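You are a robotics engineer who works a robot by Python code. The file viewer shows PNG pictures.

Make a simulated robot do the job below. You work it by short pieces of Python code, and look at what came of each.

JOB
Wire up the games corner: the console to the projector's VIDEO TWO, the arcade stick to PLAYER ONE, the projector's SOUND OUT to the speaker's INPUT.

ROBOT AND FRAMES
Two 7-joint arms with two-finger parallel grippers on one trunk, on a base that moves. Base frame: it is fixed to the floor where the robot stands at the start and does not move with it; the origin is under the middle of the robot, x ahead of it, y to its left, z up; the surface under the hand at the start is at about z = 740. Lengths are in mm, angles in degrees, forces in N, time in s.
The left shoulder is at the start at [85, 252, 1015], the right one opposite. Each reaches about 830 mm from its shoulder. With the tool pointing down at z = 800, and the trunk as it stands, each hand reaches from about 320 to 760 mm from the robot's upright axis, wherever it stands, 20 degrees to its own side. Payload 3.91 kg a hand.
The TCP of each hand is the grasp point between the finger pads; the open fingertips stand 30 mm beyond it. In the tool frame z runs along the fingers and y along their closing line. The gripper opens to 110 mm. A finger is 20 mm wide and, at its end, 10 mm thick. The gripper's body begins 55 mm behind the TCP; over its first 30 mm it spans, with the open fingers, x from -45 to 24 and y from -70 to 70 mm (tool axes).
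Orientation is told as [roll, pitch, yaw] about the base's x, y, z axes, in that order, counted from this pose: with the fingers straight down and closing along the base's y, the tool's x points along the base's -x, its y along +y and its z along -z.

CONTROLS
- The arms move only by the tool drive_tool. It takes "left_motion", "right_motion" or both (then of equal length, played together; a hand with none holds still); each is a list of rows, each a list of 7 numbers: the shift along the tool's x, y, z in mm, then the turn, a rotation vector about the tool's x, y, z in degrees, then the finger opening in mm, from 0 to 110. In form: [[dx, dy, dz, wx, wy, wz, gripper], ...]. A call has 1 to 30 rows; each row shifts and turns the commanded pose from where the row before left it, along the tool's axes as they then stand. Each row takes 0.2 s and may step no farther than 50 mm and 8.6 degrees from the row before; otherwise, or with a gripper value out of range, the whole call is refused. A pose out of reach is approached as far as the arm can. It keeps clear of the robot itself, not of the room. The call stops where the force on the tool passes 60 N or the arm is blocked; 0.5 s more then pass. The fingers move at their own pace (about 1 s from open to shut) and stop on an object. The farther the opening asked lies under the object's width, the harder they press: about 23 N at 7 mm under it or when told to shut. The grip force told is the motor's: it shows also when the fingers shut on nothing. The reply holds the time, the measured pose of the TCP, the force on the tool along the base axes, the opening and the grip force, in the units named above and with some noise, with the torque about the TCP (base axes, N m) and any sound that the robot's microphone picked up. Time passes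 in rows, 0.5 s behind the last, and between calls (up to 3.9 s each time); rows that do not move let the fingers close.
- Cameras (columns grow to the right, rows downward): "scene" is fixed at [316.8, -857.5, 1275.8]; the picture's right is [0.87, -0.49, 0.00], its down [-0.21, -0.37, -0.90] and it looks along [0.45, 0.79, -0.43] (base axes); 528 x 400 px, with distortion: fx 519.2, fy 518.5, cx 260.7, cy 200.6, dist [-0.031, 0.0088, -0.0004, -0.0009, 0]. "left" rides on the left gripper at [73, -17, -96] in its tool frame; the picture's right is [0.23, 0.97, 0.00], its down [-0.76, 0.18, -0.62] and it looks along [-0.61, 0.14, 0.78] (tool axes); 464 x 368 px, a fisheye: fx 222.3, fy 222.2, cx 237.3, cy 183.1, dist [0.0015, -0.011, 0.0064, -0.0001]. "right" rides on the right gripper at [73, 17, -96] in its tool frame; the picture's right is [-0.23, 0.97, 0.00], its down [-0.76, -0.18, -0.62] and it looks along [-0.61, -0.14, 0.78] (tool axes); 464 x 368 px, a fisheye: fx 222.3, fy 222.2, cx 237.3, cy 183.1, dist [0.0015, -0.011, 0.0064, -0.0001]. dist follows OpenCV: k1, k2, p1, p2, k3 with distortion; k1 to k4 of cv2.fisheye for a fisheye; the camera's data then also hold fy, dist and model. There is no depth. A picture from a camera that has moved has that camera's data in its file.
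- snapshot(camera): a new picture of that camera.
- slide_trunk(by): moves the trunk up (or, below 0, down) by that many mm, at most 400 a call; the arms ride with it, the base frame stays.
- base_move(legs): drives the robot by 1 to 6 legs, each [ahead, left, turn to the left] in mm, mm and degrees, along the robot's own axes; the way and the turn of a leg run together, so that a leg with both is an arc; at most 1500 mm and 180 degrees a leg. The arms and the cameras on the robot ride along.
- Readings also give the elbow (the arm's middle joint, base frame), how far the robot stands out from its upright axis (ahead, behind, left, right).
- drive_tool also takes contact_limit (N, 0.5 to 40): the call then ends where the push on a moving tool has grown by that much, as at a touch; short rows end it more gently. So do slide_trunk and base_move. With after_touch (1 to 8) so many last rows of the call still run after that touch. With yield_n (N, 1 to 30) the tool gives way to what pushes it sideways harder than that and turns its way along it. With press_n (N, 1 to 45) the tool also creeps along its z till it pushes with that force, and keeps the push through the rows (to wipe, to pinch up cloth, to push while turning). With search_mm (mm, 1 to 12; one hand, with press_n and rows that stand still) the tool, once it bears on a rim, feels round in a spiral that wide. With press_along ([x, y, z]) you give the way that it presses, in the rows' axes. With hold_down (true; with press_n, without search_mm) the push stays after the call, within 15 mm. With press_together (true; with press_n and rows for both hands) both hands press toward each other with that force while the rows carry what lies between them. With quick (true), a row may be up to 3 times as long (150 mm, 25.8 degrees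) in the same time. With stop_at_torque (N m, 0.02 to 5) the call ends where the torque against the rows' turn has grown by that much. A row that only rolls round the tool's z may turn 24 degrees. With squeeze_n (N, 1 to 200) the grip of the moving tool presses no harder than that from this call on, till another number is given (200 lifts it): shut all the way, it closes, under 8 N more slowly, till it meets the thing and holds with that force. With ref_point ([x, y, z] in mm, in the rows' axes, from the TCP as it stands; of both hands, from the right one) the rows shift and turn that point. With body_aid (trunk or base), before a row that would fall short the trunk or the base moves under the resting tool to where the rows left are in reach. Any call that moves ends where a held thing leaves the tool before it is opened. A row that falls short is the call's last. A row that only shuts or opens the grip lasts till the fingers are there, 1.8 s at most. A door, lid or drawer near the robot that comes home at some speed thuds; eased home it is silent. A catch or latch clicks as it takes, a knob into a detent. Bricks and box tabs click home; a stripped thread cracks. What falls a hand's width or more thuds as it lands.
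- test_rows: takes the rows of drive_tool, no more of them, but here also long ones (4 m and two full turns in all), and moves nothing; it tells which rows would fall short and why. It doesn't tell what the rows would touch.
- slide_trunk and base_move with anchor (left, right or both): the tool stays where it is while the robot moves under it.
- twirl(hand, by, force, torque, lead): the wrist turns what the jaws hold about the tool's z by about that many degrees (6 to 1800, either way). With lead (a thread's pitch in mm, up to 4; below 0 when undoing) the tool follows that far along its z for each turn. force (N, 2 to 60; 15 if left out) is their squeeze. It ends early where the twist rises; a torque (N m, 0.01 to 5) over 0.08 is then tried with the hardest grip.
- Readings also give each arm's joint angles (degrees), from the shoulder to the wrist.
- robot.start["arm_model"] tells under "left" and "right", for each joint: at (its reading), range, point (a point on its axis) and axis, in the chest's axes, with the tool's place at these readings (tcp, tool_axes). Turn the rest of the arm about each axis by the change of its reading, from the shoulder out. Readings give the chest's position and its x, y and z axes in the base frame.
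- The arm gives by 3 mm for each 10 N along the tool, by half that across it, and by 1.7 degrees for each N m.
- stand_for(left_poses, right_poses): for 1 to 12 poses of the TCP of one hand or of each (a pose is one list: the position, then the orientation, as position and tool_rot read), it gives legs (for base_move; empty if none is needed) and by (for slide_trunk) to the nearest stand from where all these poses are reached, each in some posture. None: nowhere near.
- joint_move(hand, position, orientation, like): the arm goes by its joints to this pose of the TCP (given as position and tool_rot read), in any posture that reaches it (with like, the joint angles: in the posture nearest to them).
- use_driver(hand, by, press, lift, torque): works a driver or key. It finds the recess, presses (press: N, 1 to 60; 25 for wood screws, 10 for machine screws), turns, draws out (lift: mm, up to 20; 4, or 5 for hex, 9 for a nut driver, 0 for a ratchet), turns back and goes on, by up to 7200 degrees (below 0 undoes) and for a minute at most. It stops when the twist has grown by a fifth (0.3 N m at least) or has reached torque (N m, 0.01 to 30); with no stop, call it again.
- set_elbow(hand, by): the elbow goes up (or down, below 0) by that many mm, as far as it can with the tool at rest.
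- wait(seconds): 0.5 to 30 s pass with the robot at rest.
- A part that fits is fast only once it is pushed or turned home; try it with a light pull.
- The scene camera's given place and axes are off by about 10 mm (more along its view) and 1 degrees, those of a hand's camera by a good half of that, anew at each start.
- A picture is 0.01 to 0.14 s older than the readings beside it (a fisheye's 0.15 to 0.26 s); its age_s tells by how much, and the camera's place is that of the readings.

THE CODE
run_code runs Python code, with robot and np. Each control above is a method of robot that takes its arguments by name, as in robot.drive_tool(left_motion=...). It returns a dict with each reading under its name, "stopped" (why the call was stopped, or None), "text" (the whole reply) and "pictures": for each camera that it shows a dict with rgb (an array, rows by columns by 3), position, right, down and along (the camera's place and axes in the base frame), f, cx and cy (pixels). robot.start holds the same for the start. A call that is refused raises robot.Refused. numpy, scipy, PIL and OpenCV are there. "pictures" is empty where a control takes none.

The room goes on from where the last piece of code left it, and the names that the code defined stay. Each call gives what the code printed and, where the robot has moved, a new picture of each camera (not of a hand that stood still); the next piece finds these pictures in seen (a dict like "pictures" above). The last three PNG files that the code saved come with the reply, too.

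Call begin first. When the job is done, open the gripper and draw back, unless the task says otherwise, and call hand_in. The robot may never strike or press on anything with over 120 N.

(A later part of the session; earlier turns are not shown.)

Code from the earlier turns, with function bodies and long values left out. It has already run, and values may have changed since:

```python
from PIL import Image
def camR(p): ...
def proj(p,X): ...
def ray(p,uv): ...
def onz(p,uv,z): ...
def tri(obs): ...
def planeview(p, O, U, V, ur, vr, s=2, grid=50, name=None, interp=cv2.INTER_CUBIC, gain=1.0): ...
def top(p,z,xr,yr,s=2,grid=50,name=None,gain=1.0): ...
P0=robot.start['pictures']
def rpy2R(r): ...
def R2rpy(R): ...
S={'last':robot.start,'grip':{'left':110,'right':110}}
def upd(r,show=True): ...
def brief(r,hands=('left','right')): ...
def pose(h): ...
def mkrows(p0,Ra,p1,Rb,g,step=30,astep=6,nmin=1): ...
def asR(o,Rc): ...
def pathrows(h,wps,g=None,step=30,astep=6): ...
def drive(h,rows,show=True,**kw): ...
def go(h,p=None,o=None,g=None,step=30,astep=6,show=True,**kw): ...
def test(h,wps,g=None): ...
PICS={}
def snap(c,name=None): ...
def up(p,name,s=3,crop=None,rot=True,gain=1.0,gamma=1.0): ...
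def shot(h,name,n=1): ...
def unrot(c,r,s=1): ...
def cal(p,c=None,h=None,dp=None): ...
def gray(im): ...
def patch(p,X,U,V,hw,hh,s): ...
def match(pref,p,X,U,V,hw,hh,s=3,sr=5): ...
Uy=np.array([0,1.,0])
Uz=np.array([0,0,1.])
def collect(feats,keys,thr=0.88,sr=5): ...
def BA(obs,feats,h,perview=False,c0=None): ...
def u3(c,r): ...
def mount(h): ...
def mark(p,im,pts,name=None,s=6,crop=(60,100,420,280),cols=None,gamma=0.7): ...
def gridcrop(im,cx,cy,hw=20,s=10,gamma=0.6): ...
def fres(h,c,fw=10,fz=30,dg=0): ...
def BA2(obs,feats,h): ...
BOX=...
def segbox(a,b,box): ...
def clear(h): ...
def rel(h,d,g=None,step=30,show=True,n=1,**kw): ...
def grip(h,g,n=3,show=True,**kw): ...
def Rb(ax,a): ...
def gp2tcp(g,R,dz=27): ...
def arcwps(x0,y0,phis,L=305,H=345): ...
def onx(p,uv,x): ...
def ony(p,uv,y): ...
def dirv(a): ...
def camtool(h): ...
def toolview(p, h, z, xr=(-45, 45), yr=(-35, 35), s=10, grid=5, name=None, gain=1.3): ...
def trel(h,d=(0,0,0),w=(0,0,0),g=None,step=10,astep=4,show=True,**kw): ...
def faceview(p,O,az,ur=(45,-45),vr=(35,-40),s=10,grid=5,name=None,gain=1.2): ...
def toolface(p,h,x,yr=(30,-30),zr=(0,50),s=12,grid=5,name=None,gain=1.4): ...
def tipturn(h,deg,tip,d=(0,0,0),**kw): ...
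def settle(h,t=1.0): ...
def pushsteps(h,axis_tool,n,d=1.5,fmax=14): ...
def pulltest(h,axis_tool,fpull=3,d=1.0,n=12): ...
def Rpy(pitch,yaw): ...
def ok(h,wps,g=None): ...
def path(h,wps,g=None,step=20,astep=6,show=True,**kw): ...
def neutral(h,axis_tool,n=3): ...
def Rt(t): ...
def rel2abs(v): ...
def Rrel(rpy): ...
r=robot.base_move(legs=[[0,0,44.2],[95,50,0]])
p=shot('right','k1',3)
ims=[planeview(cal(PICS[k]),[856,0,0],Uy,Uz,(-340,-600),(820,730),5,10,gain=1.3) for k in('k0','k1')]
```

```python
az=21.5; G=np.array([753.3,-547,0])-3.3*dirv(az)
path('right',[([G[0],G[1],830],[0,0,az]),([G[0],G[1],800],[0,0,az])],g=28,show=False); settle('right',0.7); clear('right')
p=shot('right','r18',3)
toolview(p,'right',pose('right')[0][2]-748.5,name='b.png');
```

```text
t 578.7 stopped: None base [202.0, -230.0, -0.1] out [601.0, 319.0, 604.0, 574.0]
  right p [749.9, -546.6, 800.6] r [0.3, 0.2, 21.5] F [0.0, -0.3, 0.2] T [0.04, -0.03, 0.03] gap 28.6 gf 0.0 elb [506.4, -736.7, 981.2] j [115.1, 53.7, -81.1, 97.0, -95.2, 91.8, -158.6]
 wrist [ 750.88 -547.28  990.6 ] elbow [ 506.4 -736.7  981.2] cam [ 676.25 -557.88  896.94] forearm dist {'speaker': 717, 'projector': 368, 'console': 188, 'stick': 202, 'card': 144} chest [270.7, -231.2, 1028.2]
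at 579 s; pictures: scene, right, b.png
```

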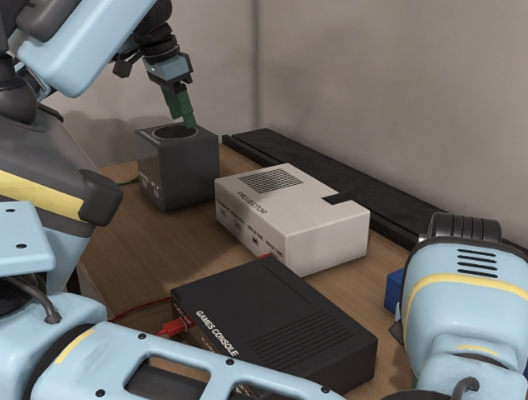

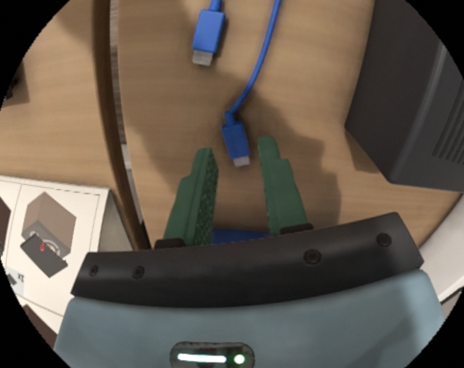

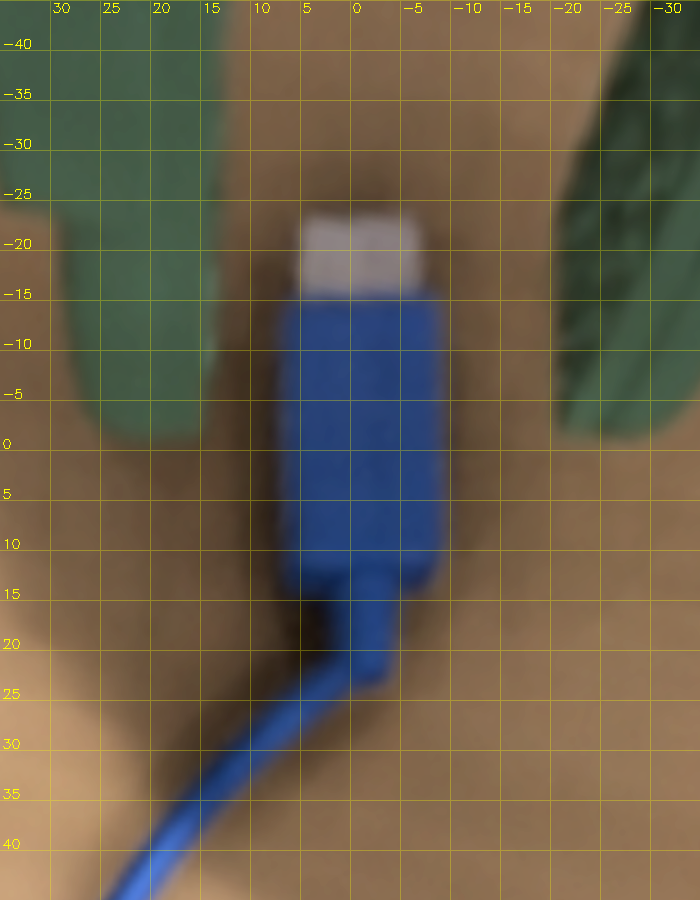

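```python
trel('right',[0.5,-1.0,22],g=26,show=False)
r=trel('right',[0,0,14],step=0.8,contact_limit=4)
r=grip('right',0,5)
r=trel('right',[0,0,-33],step=6,show=False); settle('right',0.7)
p=shot('right','r19',3); c=toolview(p,'right',22,name='a.png')
```

```text
t 583.2 stopped: stopped in row 15 (right hand): the force on the tool changed by as much as was asked; the commanded pose now lies on the row's line, as far along as the tool got base [202.0, -230.0, -0.1] out [601.0, 319.0, 604.0, 573.0]
  right p [750.3, -548.2, 768.4] r [0.3, 0.1, 21.4] F [-0.2, 0.3, 0.5] T [-0.02, 0.0, 0.01] gap 25.9 gf 0.2 elb [504.3, -736.1, 977.8] j [113.4, 53.6, -83.9, 96.2, -96.7, 87.6, -159.0]
  >> right joints allow a turn about the tool's z of: [330.0, -10.0]
  >> stopped in row 15 (right hand): the force on the tool changed by as much as was asked; the commanded pose now lies on the row's line, as far along as the tool got
t 584.5 stopped: None base [202.0, -230.0, -0.1] out [601.0, 319.0, 604.0, 573.0]
  right p [750.3, -548.2, 768.4] r [0.3, 0.1, 21.4] F [-0.1, -0.1, 0.4] T [0.01, -0.02, 0.02] gap 14.9 gf 23.2 elb [504.3, -736.1, 977.8] j [113.4, 53.6, -83.9, 96.2, -96.7, 87.6, -159.0]
  >> right joints allow a turn about the tool's z of: [330.0, -10.0]
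t 586.8 stopped: None base [202.0, -230.0, -0.1] out [601.0, 319.0, 604.0, 575.0]
  right p [751.1, -549.3, 802.7] r [0.3, 0.1, 21.4] F [0.3, -0.7, 1.0] T [0.02, -0.01, 0.01] gap 14.9 gf 22.7 elb [508.9, -735.6, 986.8] j [116.1, 54.0, -82.2, 97.0, -94.6, 91.4, -158.7]
at 587 s; pictures: scene, right, a.png
```

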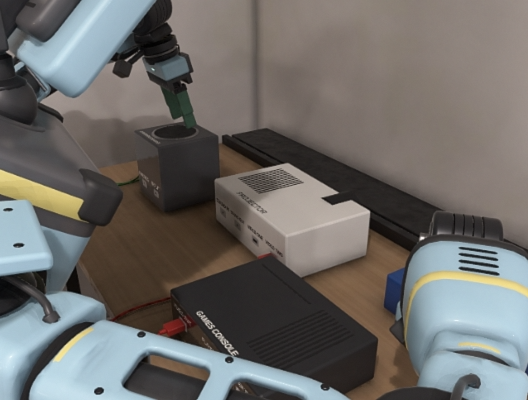

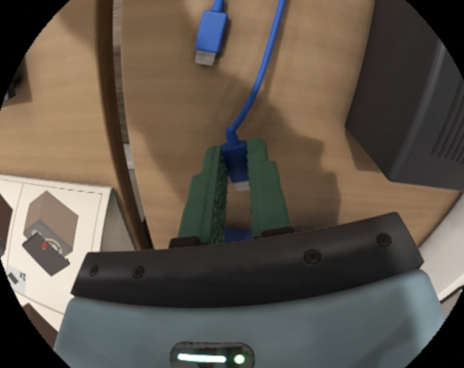

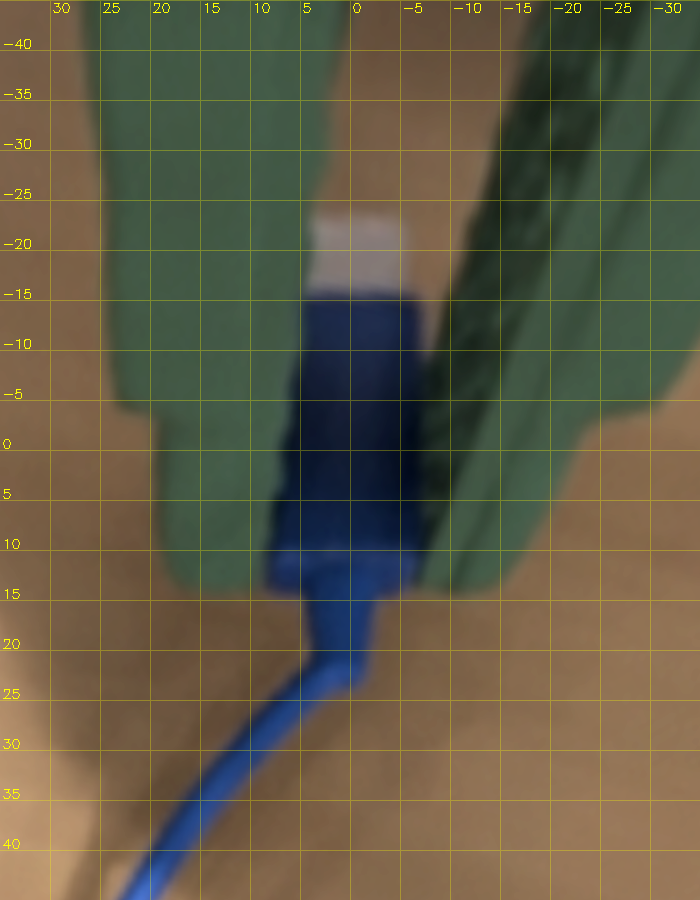

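```python
LK=np.array([853.5,-468.5,777.5]); aL=2.5
T=LK-36*dirv(aL)+[0,0,26]
path('right',[(T-20*dirv(aL)+[0,-10,2],[0,0,aL]),(T,[0,0,aL])],step=8,show=False,contact_limit=6); settle('right',1); clear('right')
p=shot('right','m0',3); up(p,'a.png',s=2,gamma=0.8)
toolface(p,'right',-36,(125,-125),(-20,70),6,10,'b.png',gain=1.5)
toolface(p,'right',-36,(15,-20),(10,40),20,2.5,name='c.png',gain=1.8);
```

```text
t 592.5 stopped: None base [202.0, -230.0, -0.1] out [665.0, 319.0, 604.0, 498.0]
  right p [816.7, -469.7, 803.6] r [0.0, -0.2, 2.7] F [-0.2, 0.4, -0.2] T [0.02, 0.01, -0.03] gap 14.9 gf 23.3 elb [568.6, -658.2, 985.4] j [117.2, 36.3, -81.9, 79.9, -96.7, 92.4, -139.7]
 wrist [ 816.04 -469.73  993.6 ] elbow [ 568.6 -658.2  985.4] cam [ 742.65 -456.17  899.34] forearm dist {'speaker': 640, 'projector': 300, 'console': 182, 'stick': 182, 'card': 166} chest [270.7, -231.2, 1028.6]
at 592 s; pictures: scene, right, a.png, b.png, c.png
```

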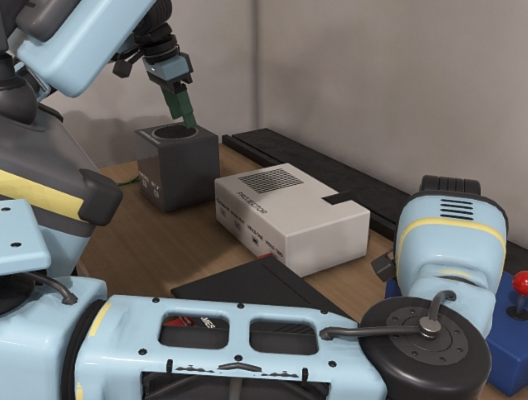

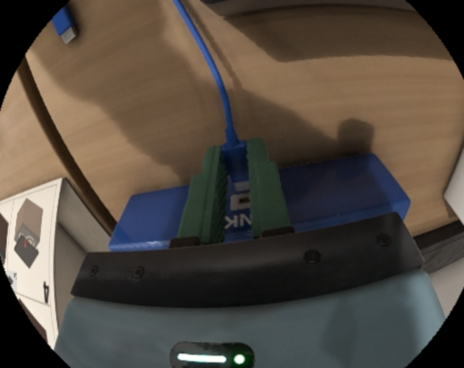

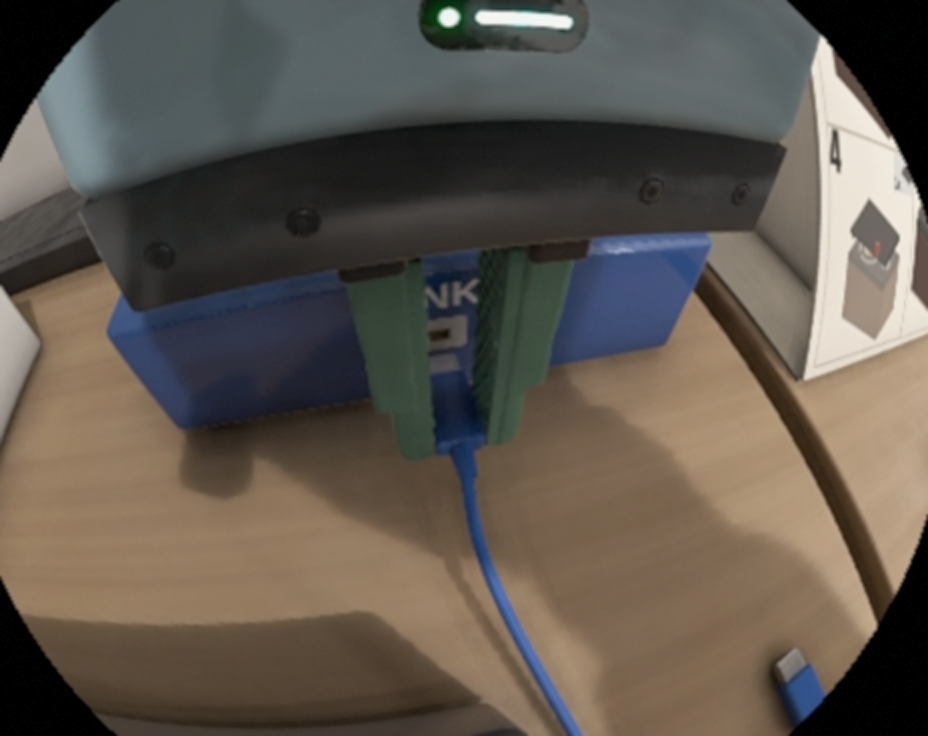

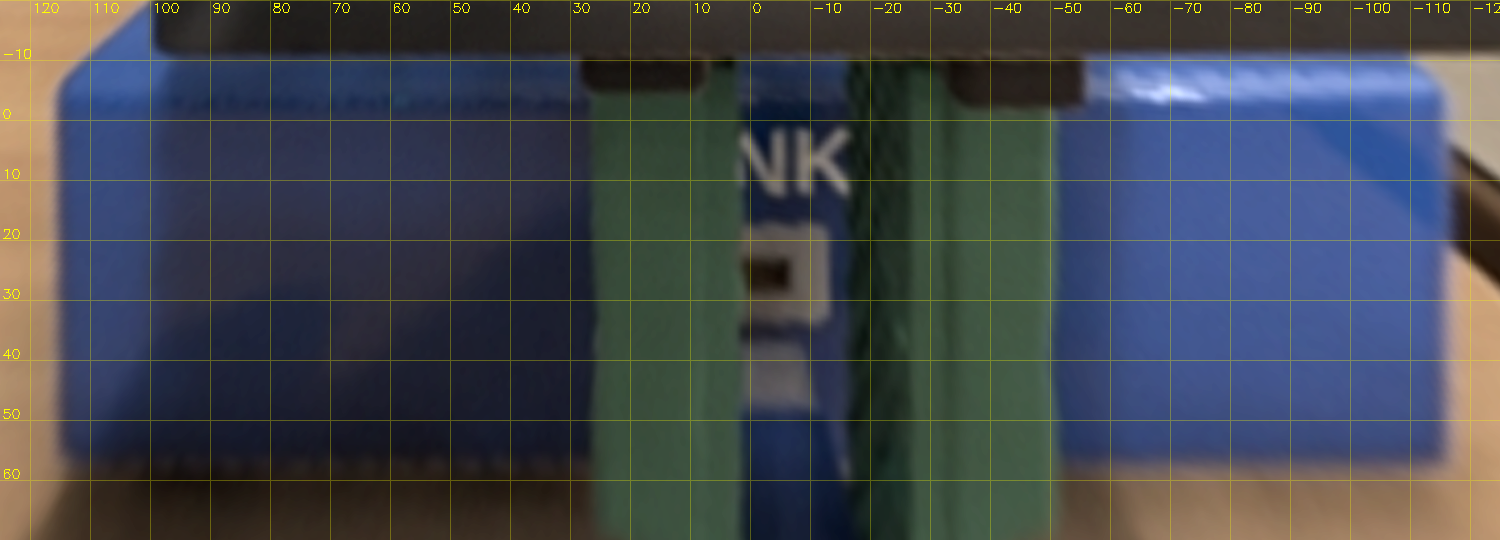

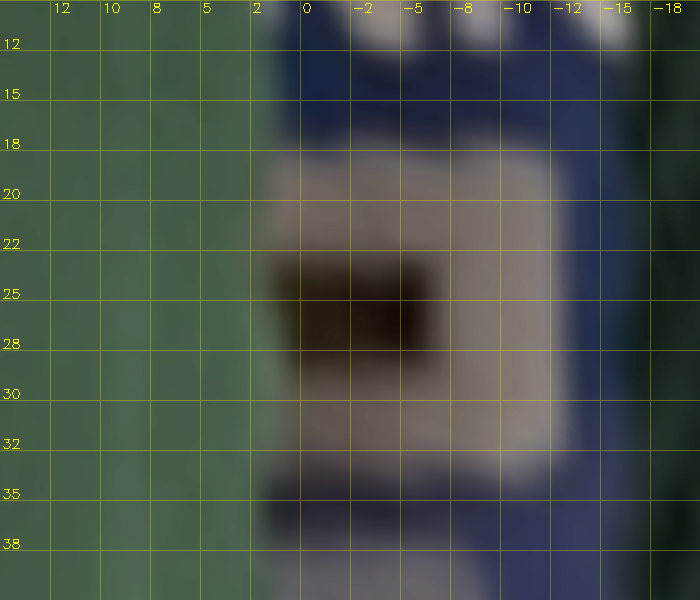

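```python
trel('right',[-6,-0.2,0],step=3,show=False); settle('right',0.7)
r=trel('right',[-7,0,0],step=0.5,contact_limit=3); settle('right',0.7)
p=shot('right','m1',3)
a=toolface(p,'right',-25.5,(15,-20),(10,40),20,2.5,gain=2.0)
r=pushsteps('right',[-1,0,0],4,1.2,8)
p=shot('right','m2',3)
b=toolface(p,'right',-23,(15,-20),(10,40),20,2.5,gain=2.0)
Image.fromarray(np.hstack([a,b])).save('a.png')
```

```text
t 594.0 stopped: None base [202.0, -230.0, -0.1] out [671.0, 319.0, 604.0, 494.0]
  right p [823.6, -469.5, 803.2] r [0.0, -0.2, 2.7] F [-0.1, 0.9, -0.2] T [-0.01, -0.04, 0.0] gap 14.9 gf 23.2 elb [574.0, -653.1, 985.2] j [117.3, 35.5, -81.9, 78.1, -96.8, 92.3, -140.8]
t 596.6 stopped: stopped in row 10 (right hand): the force on the tool changed by as much as was asked; the commanded pose now lies on the row's line, as far along as the tool got base [202.0, -230.0, -0.1] out [676.0, 319.0, 604.0, 490.0]
  right p [827.9, -469.8, 803.8] r [0.0, -0.1, 2.7] F [-0.7, -0.6, -0.5] T [-0.01, 0.0, -0.03] gap 14.9 gf 22.8 elb [575.9, -647.0, 984.9] j [117.4, 34.8, -81.9, 76.5, -96.8, 92.3, -141.6]
  >> right joints allow a turn about the tool's z of: [320.0, -30.0]
  >> stopped in row 10 (right hand): the force on the tool changed by as much as was asked; the commanded pose now lies on the row's line, as far along as the tool got
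t 597.3 stopped: None base [202.0, -230.0, -0.1] out [676.0, 319.0, 604.0, 490.0]
  right p [827.8, -469.9, 803.8] r [0.0, -0.1, 2.7] F [0.5, -0.5, -0.9] T [0.0, 0.0, -0.02] gap 14.9 gf 23.5 elb [575.9, -647.0, 984.9] j [117.4, 34.8, -81.9, 76.5, -96.8, 92.4, -141.6]
0 trav 0.6 Fax 1.9 F [-1.9  0.  -0.1] T [0.02, 0.02, -0.01] gap 14.9 []
1 trav 1.3 Fax 2.1 F [-2.1 -1.  -0.3] T [-0.04, 0.03, -0.02] gap 14.9 []
2 trav 2.1 Fax 3.9 F [-3.9  0.4  0.5] T [-0.02, 0.09, -0.01] gap 14.9 []
3 trav 1.9 Fax 6.0 F [-6.1  0.9  0.8] T [0.0, 0.14, -0.03] gap 14.9 []
at 602 s; pictures: scene, right, a.png
```

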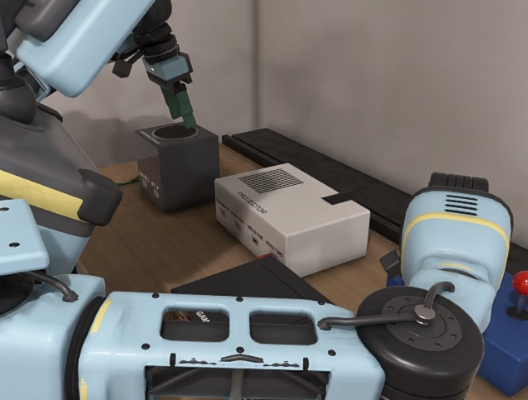

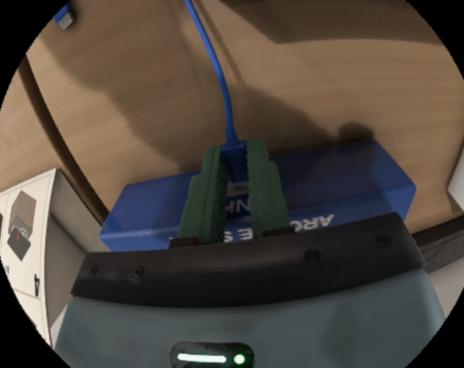

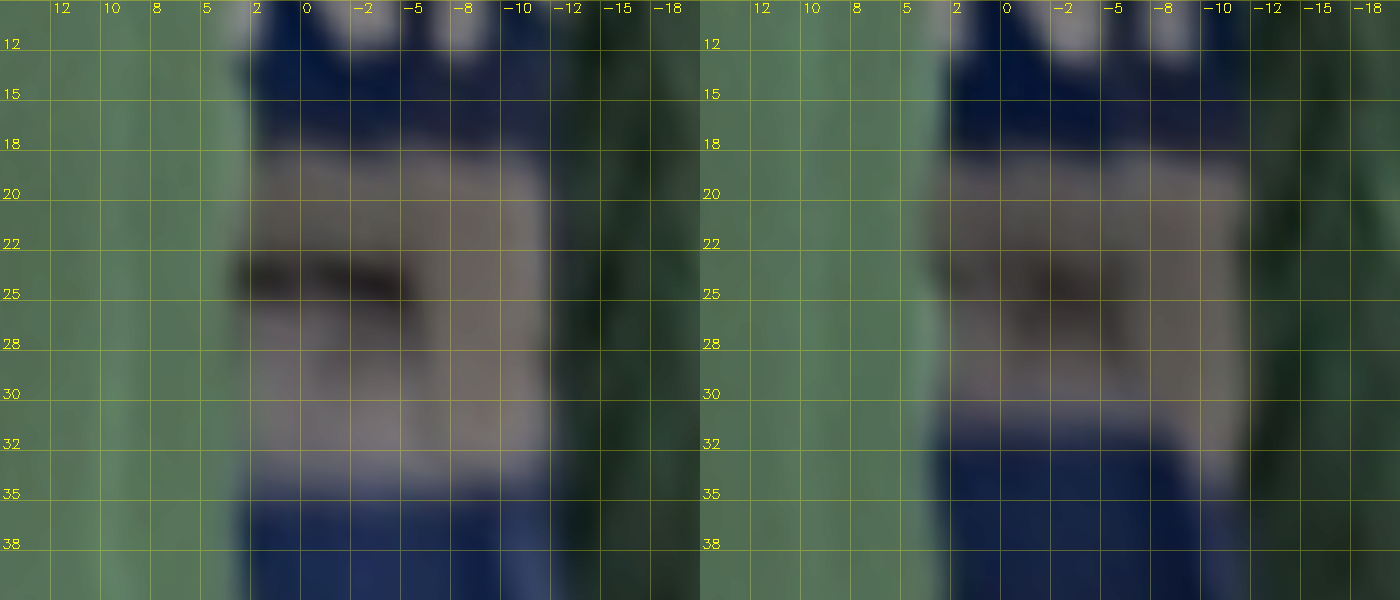

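```python
r=pushsteps('right',[-1,0,0],10,1.2,13)
p=shot('right','m3',3)
toolface(p,'right',-17,(20,-25),(5,40),20,5,name='c.png',gain=2.2);
```

```text
0 trav 1.3 Fax 7.6 F [-7.6 -0.1  1.6] T [0.03, 0.17, -0.01] gap 14.9 []
1 trav 1.5 Fax 8.6 F [-8.6  0.8  0.3] T [0.07, 0.24, 0.0] gap 14.9 []
2 trav 2.8 Fax 9.9 F [-9.9 -0.5  1. ] T [-0.01, 0.26, 0.0] gap 14.9 []
3 trav 3.3 Fax 11.5 F [-11.4  -1.4  -0.2] T [0.01, 0.3, 0.0] gap 14.9 []
4 trav 4.5 Fax 9.1 F [-9.1  0.5  0.7] T [0.0, 0.2, 0.03] gap 14.9 ['heard: snap']
5 trav 7.4 Fax 10.1 F [-10.1  -0.1   0. ] T [0.01, 0.24, 0.01] gap 14.9 []
6 trav 7.7 Fax 11.6 F [-11.6   0.    0.6] T [0.01, 0.28, 0.01] gap 14.9 []
7 trav 7.9 Fax 16.8 F [-16.8  -0.9  -0.2] T [-0.04, 0.36, -0.04] gap 14.9 []
at 611 s; pictures: scene, right, c.png
```

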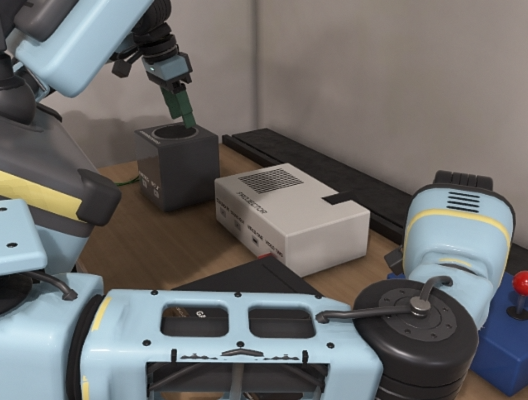

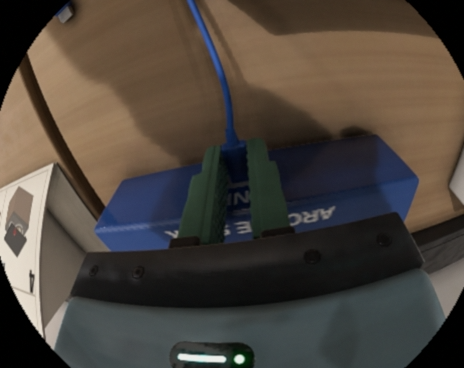

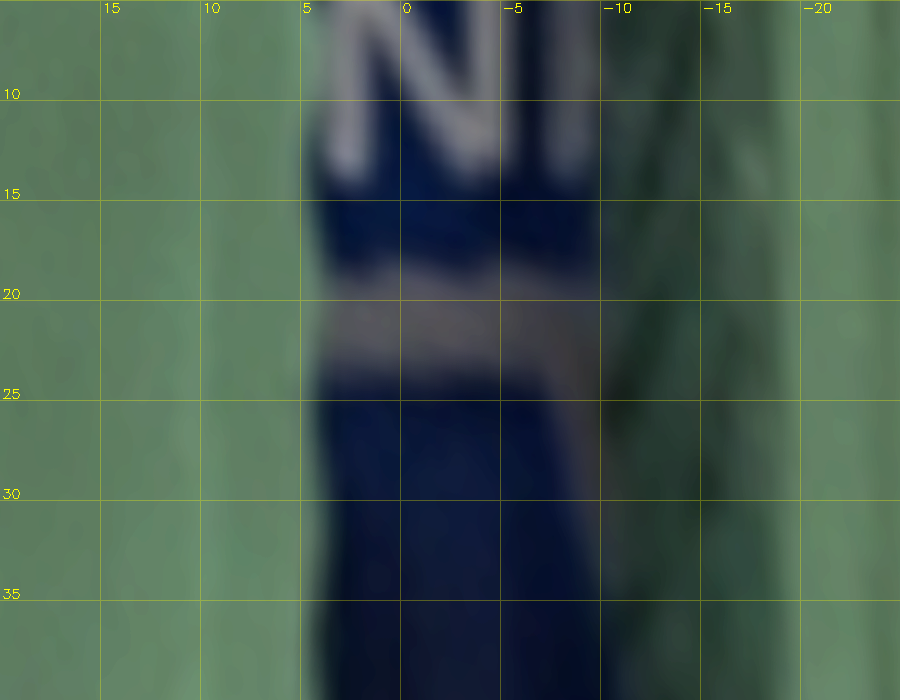

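```python
r=pulltest('right',[-1,0,0],2.5,1.2,10)
neutral('right',[-1,0,0])
grip('right',32,3,show=False)
trel('right',[4,0,-50],step=8,show=False); settle('right',0.5)
p=shot('right','v2',2); up(p,'a.png',s=2,gamma=0.8)
path('right',[([760,-520,890],[0,0,0]),([640,-560,870],[0,0,-5])],g=60,show=False); settle('right',0.7); clear('right')
p=shot('right','r20',3); up(p,'b.png',s=2,gamma=0.8)
top(cal(p),748.5,(620,720),(-625,-525),8,10,'c.png',gain=1.2);
```

```text
0 trav -0.1 Fax 11.8 F [-11.8  -0.9   0.6] []
1 trav -0.2 Fax 7.9 F [-7.9 -0.9  0. ] []
2 trav -0.3 Fax 5.8 F [-5.8 -0.3  1.2] []
3 trav -0.4 Fax 2.1 F [-2.1 -0.8 -0.8] []
4 trav -0.5 Fax -2.1 F [ 2.   2.1 -0.3] []
5 trav -0.7 Fax -5.8 F [ 5.8  0.7 -0.2] []
axial 0.35175083111763683
t 623.5 stopped: None base [202.0, -230.0, -0.1] out [682.0, 319.0, 604.0, 486.0]
  right p [833.8, -470.5, 854.1] r [0.0, -0.1, 2.7] F [-0.8, 0.5, 0.4] T [-0.05, 0.01, -0.01] gap 31.7 gf 0.0 elb [581.3, -645.1, 1009.4] j [121.8, 33.7, -80.1, 74.4, -94.7, 97.2, -142.5]
t 627.0 stopped: None base [202.0, -230.0, -0.1] out [499.0, 318.0, 604.0, 623.0]
  right p [639.9, -558.2, 868.8] r [0.1, -0.1, -5.3] F [-0.8, 0.4, -0.2] T [0.02, 0.01, 0.0] gap 60.0 gf 0.0 elb [437.4, -784.9, 1010.8] j [118.8, 69.1, -75.4, 122.4, -87.0, 98.6, -121.5]
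 wrist [ 639.54 -558.5  1058.8 ] elbow [ 437.4 -784.9 1010.8] cam [ 568.6  -534.68  964.7 ] forearm dist {'speaker': 738, 'projector': 423, 'console': 256, 'stick': 322, 'card': 225} chest [271.7, -232.7, 1029.8]
at 627 s; pictures: scene, right, a.png, b.png, c.png
```

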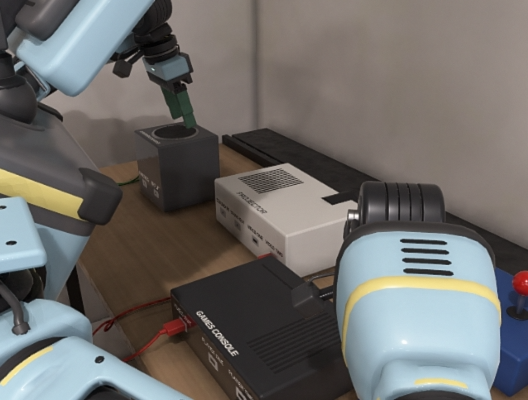

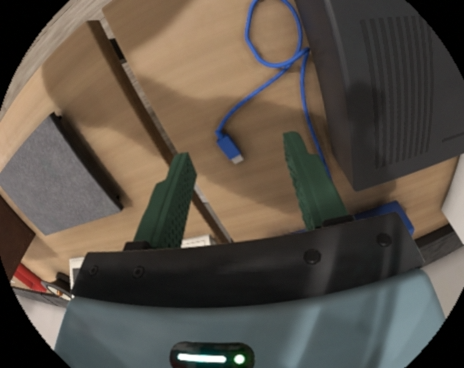

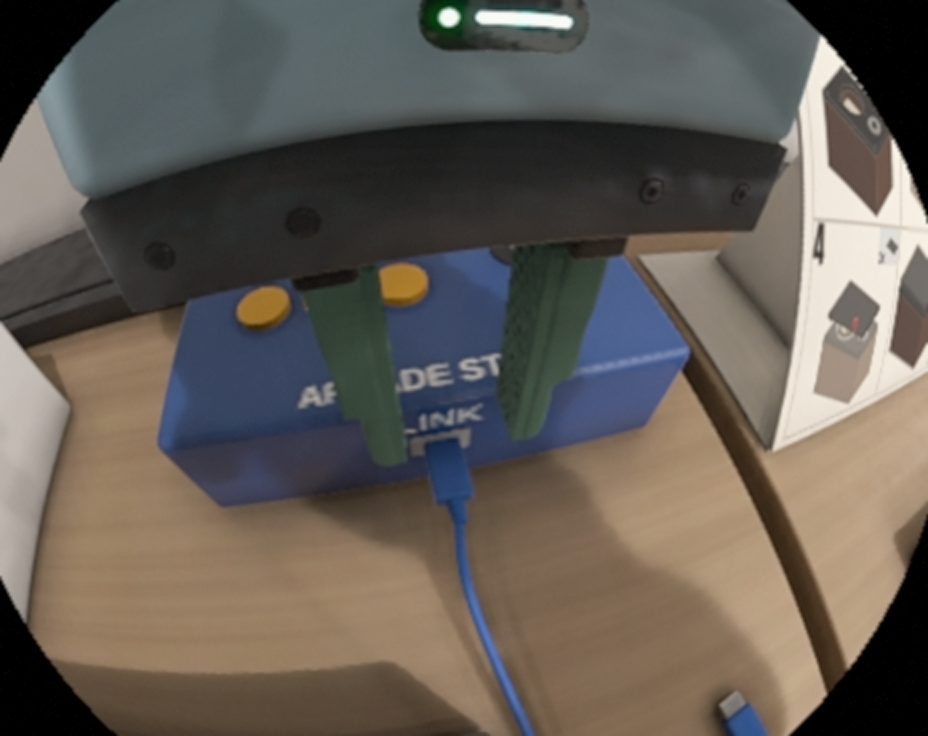

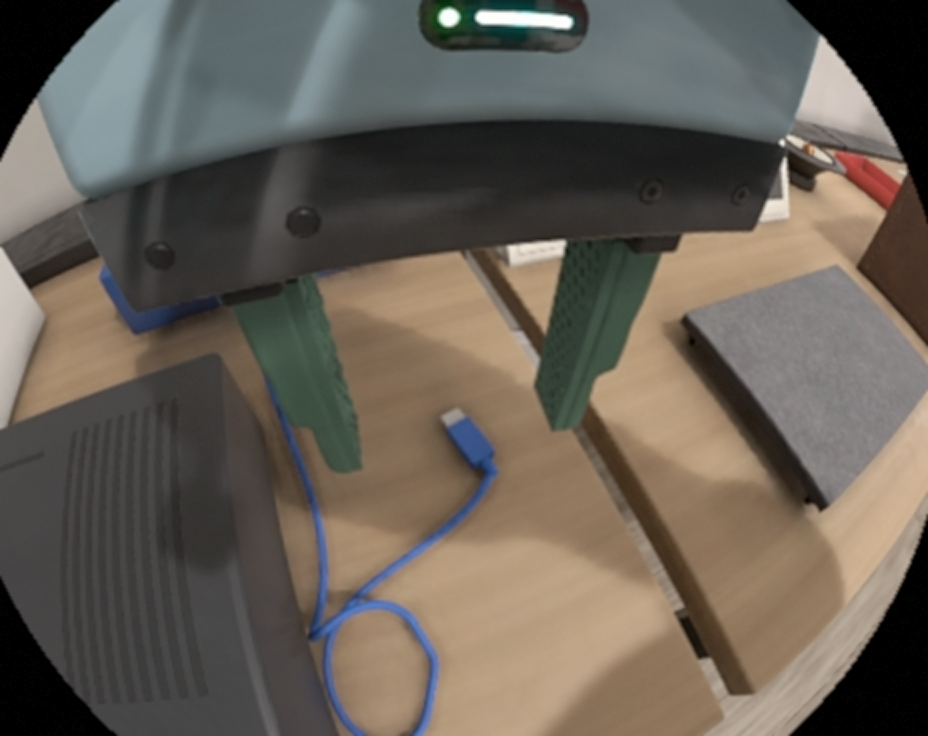

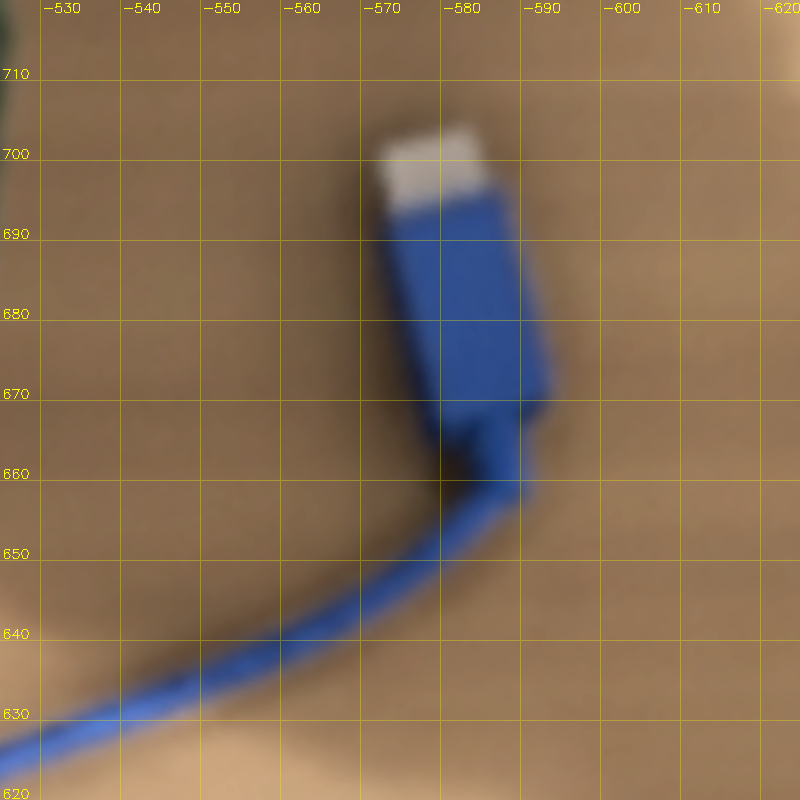

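```python
path('right',[([680,-570,900],[0,0,0])],g=60,show=False)
r=robot.base_move(legs=[[-150,0,0]]); upd(r)
settle('right',0.5)
p=shot('right','r21',2); up(p,'a.png',s=2,gamma=0.8)
az=14; G=np.array([682,-583.3,0])-3.3*dirv(az)
path('right',[([G[0],G[1],860],[0,0,az]),([G[0],G[1],800],[0,0,az])],g=28,show=False); settle('right',0.7); clear('right')
p=shot('right','r22',3)
toolview(p,'right',pose('right')[0][2]-748,name='b.png');
```

```text
t 629.9 stopped: None base [52.8, -234.1, -0.1] out [529.0, 318.0, 604.0, 612.0]
  left p [525.5, 67.3, 1010.2] r [0.0, -15.0, 0.2] F [-0.3, -0.3, -0.6] T [-0.03, 0.03, 0.0] gap 59.9 gf 0.0 elb [316.6, 299.2, 1064.3] j [136.5, 61.4, -71.0, 117.6, 96.2, -105.1, 56.9]
  right p [531.1, -569.5, 898.9] r [-0.2, 0.1, 0.3] F [-0.3, 0.4, -0.4] T [0.01, -0.01, -0.04] gap 60.0 gf 0.1 elb [309.5, -771.5, 1019.0] j [121.7, 64.3, -73.4, 112.0, -85.9, 103.4, -132.4]
t 630.4 stopped: None base [52.5, -234.1, -0.1] out [529.0, 318.0, 604.0, 612.0]
  right p [530.6, -570.4, 901.0] r [-0.2, 0.1, 0.3] F [0.4, 0.0, -0.5] T [0.0, 0.03, 0.02] gap 60.0 gf 0.1 elb [309.5, -771.5, 1019.0] j [121.7, 64.4, -73.4, 112.0, -85.9, 103.5, -132.4]
t 633.8 stopped: None base [52.5, -234.1, -0.1] out [676.0, 318.0, 604.0, 536.0]
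  right p [679.6, -584.6, 800.1] r [0.3, 0.1, 14.0] F [-0.1, -0.2, 0.6] T [-0.03, -0.02, 0.02] gap 28.0 gf 0.1 elb [392.6, -697.3, 975.2] j [114.4, 44.7, -77.3, 72.6, -98.4, 92.9, -167.1]
 wrist [ 680.16 -585.49  990.1 ] elbow [ 392.6 -697.3  975.2] cam [ 604.94 -586.21  896.31] forearm dist {'speaker': 755, 'projector': 408, 'console': 203, 'stick': 244, 'card': 169} chest [121.6, -232.3, 1029.6]
at 634 s; pictures: scene, right, left, a.png, b.png
```

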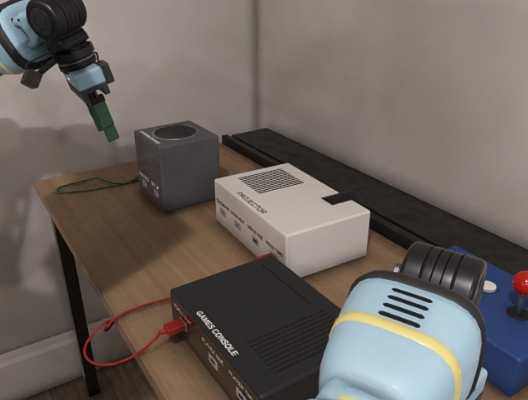

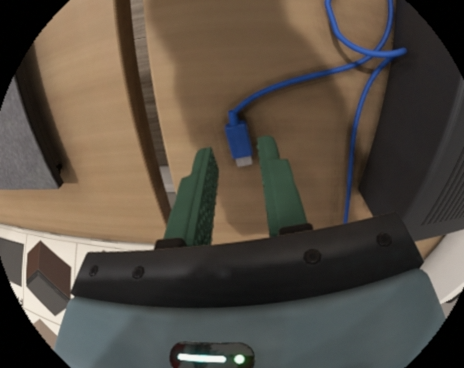

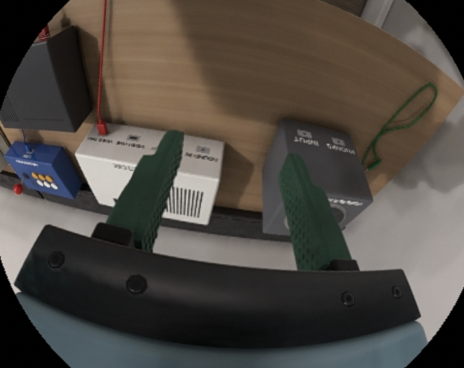

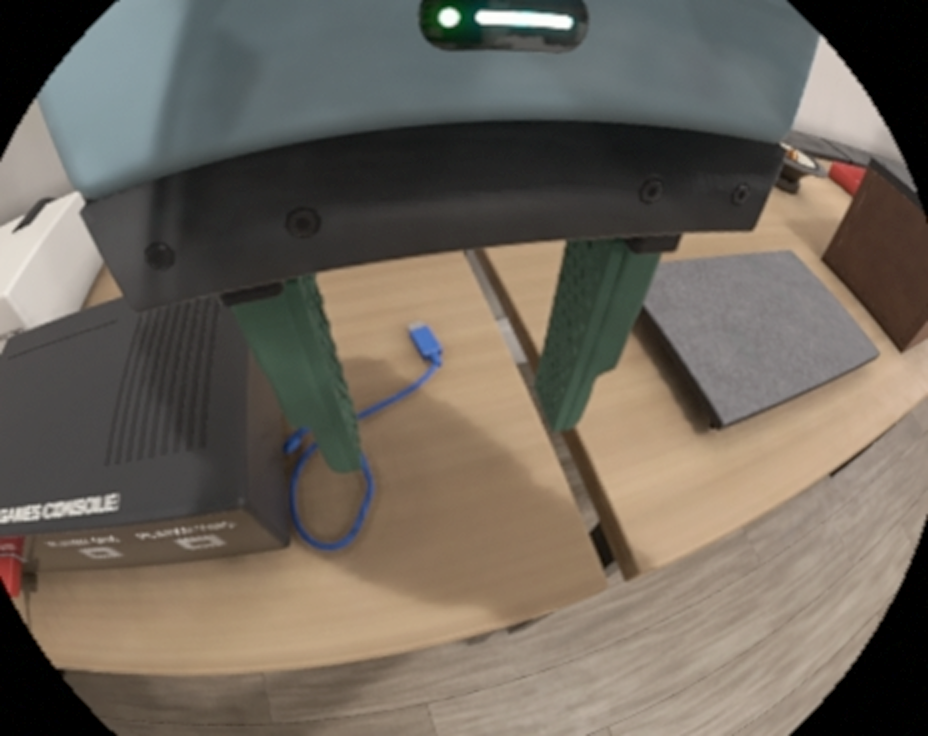

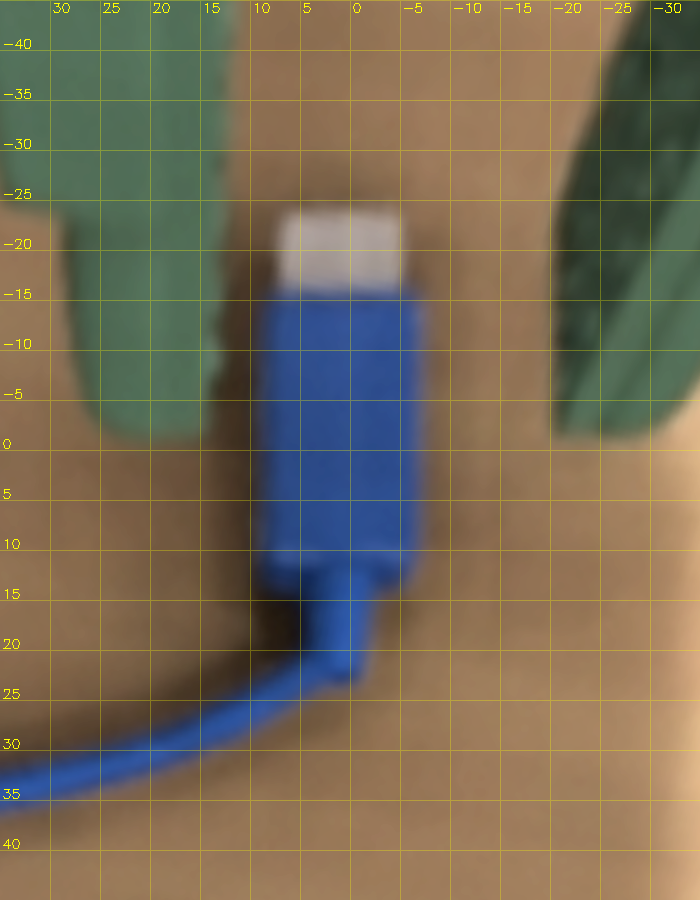

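```python
trel('right',[0.5,0.7,22],g=26,show=False)
r=trel('right',[0,0,14],step=0.8,contact_limit=4)
r=grip('right',0,5)
r=trel('right',[0,0,-33],step=6,show=False); settle('right',0.7)
p=shot('right','r23',3); c=toolview(p,'right',22,name='a.png')
path('right',[([600,-590,860],[0,0,5]),([490,-560,880],[0,0,3])],step=10,show=False,contact_limit=4); settle('right',1); clear('right')
p=shot('right','r24',2); up(p,'b.png',s=2,gamma=0.8)
```

```text
t 638.0 stopped: stopped in row 14 (right hand): the force on the tool changed by as much as was asked; the commanded pose now lies on the row's line, as far along as the tool got base [52.5, -234.1, -0.1] out [674.0, 318.0, 604.0, 535.0]
  right p [678.2, -582.8, 770.9] r [0.2, 0.1, 14.0] F [-0.4, -0.2, 0.2] T [-0.01, -0.01, -0.04] gap 25.9 gf 0.4 elb [391.1, -696.4, 968.7] j [112.4, 44.7, -79.3, 72.3, -98.7, 89.2, -167.1]
  >> right joints allow a turn about the tool's z of: [340.0, 0.0]
  >> stopped in row 14 (right hand): the force on the tool changed by as much as was asked; the commanded pose now lies on the row's line, as far along as the tool got
t 639.4 stopped: None base [52.5, -234.1, -0.1] out [674.0, 318.0, 604.0, 535.0]
  right p [678.2, -582.8, 770.9] r [0.2, 0.1, 14.0] F [-0.4, -0.9, -0.1] T [-0.06, -0.02, 0.01] gap 15.0 gf 22.6 elb [391.1, -696.4, 968.7] j [112.4, 44.7, -79.3, 72.3, -98.7, 89.2, -167.0]
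  >> right joints allow a turn about the tool's z of: [340.0, 0.0]
t 641.7 stopped: None base [52.5, -234.1, -0.1] out [674.0, 318.0, 604.0, 537.0]
  right p [678.6, -583.7, 802.0] r [0.2, 0.1, 14.0] F [0.4, -0.3, -0.2] T [-0.01, -0.01, -0.02] gap 15.0 gf 22.8 elb [391.2, -697.9, 980.8] j [115.1, 44.9, -78.4, 73.1, -97.7, 92.7, -166.7]
t 651.7 stopped: None base [52.5, -234.1, -0.1] out [499.0, 318.0, 604.0, 624.0]
  right p [489.6, -560.1, 882.3] r [-0.2, -0.1, 2.8] F [0.8, 0.3, 0.0] T [-0.01, 0.0, -0.01] gap 15.0 gf 22.7 elb [287.4, -782.8, 1012.7] j [117.5, 68.7, -72.1, 122.2, -86.3, 100.9, -129.4]
 wrist [ 489.24 -559.45 1072.3 ] elbow [ 287.4 -782.8 1012.7] cam [ 415.67 -546.36  978.11] forearm dist {'speaker': 758, 'projector': 488, 'console': 272, 'stick': 443, 'card': 361} chest [121.7, -232.6, 1031.9]
at 652 s; pictures: scene, right, a.png, b.png
```

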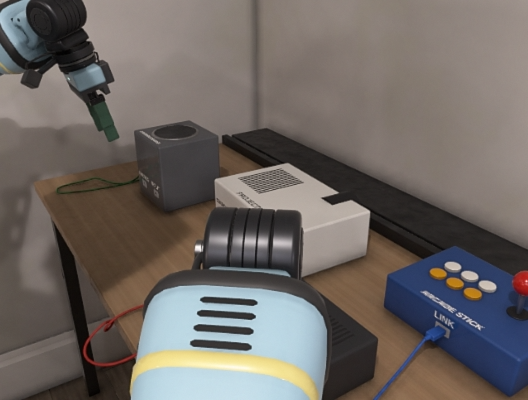

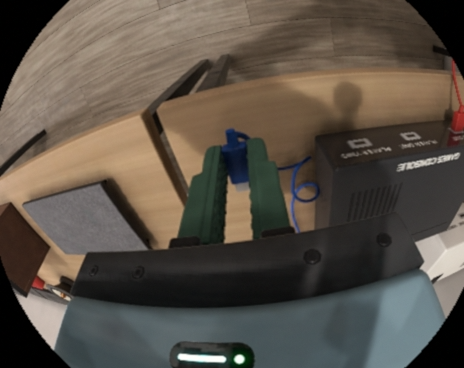

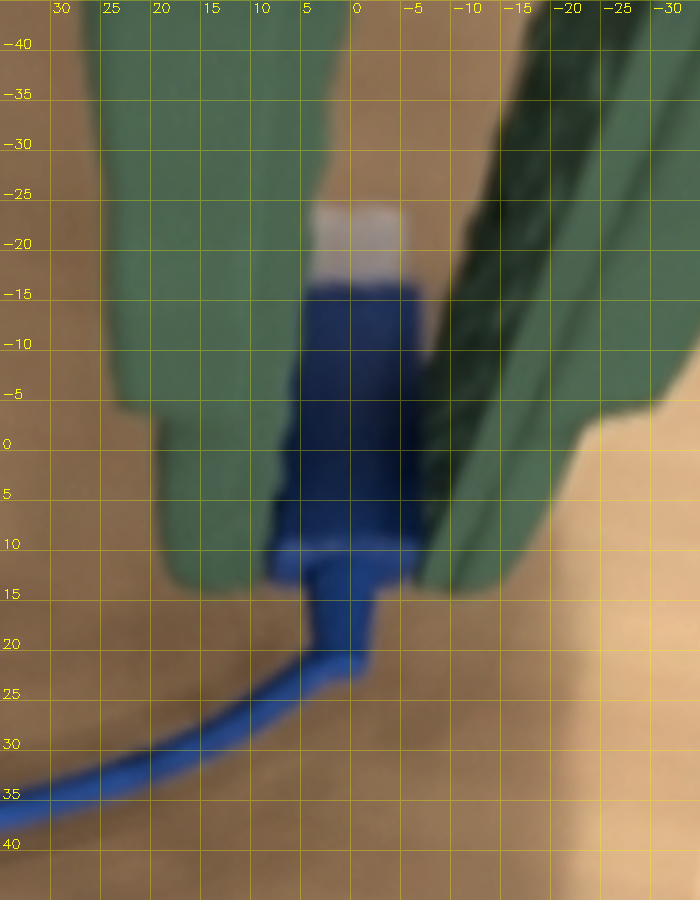

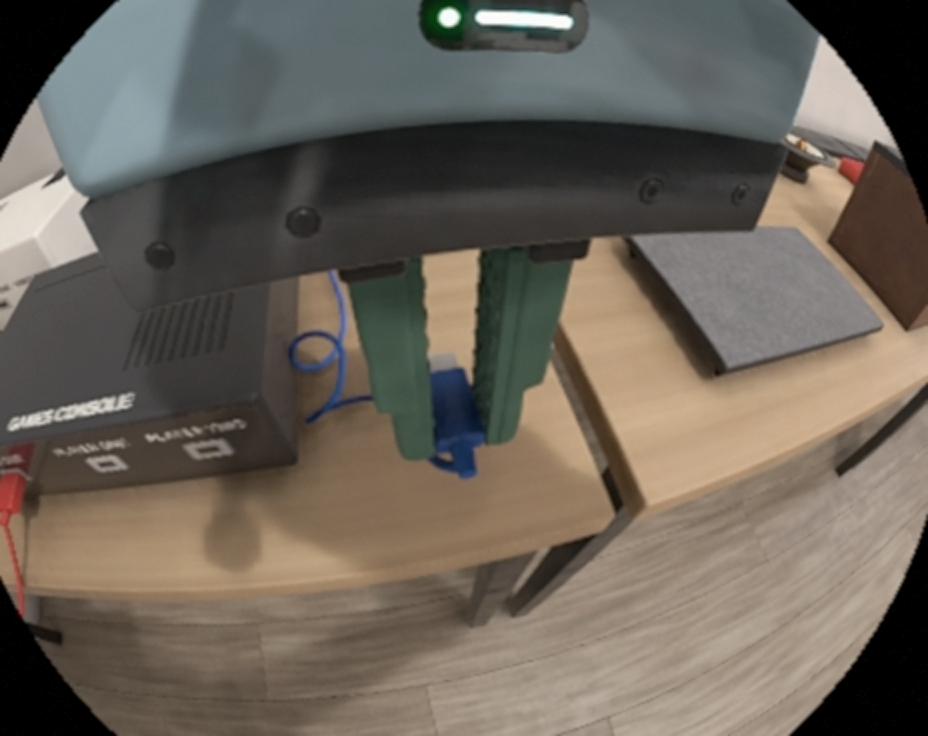

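```python
pc=cal(PICS['r24']); print(onz(pc,unrot(108,463,2),777.5),onz(pc,unrot(208,449,2),777.5))
P1=np.array([533.5,-356.5,777.5]); aC=3.1
T=P1-42*dirv(aC)+[0,0,26]
path('right',[([475,-520,815],[0,0,aC]),([485,-430,806],[0,0,aC]),(T,[0,0,aC])],step=8,show=False,contact_limit=4); settle('right',1.5); clear('right')
p=shot('right','n0',3); up(p,'a.png',s=2,gamma=0.8)
toolface(p,'right',-42,(125,-125),(-20,70),6,10,'b.png',gain=1.5);
```

```text
[ 533.5  -360.22  777.5 ] [ 537.13 -433.28  777.5 ]
t 663.6 stopped: None base [52.5, -234.1, -0.1] out [499.0, 318.0, 604.0, 491.0]
  right p [489.2, -358.7, 801.1] r [-0.2, -0.1, 3.3] F [-0.9, -0.5, -0.4] T [-0.03, 0.02, -0.01] gap 15.0 gf 23.0 elb [418.4, -657.1, 962.2] j [112.1, 36.2, -80.9, 119.5, -98.2, 96.4, -101.2]
 wrist [ 488.83 -358.06  991.1 ] elbow [ 418.4 -657.1  962.2] cam [ 415.16 -345.61  896.91] forearm dist {'speaker': 552, 'projector': 329, 'console': 179, 'stick': 402, 'card': 399} chest [121.8, -232.6, 1031.4]
at 664 s; pictures: scene, right, a.png, b.png
```

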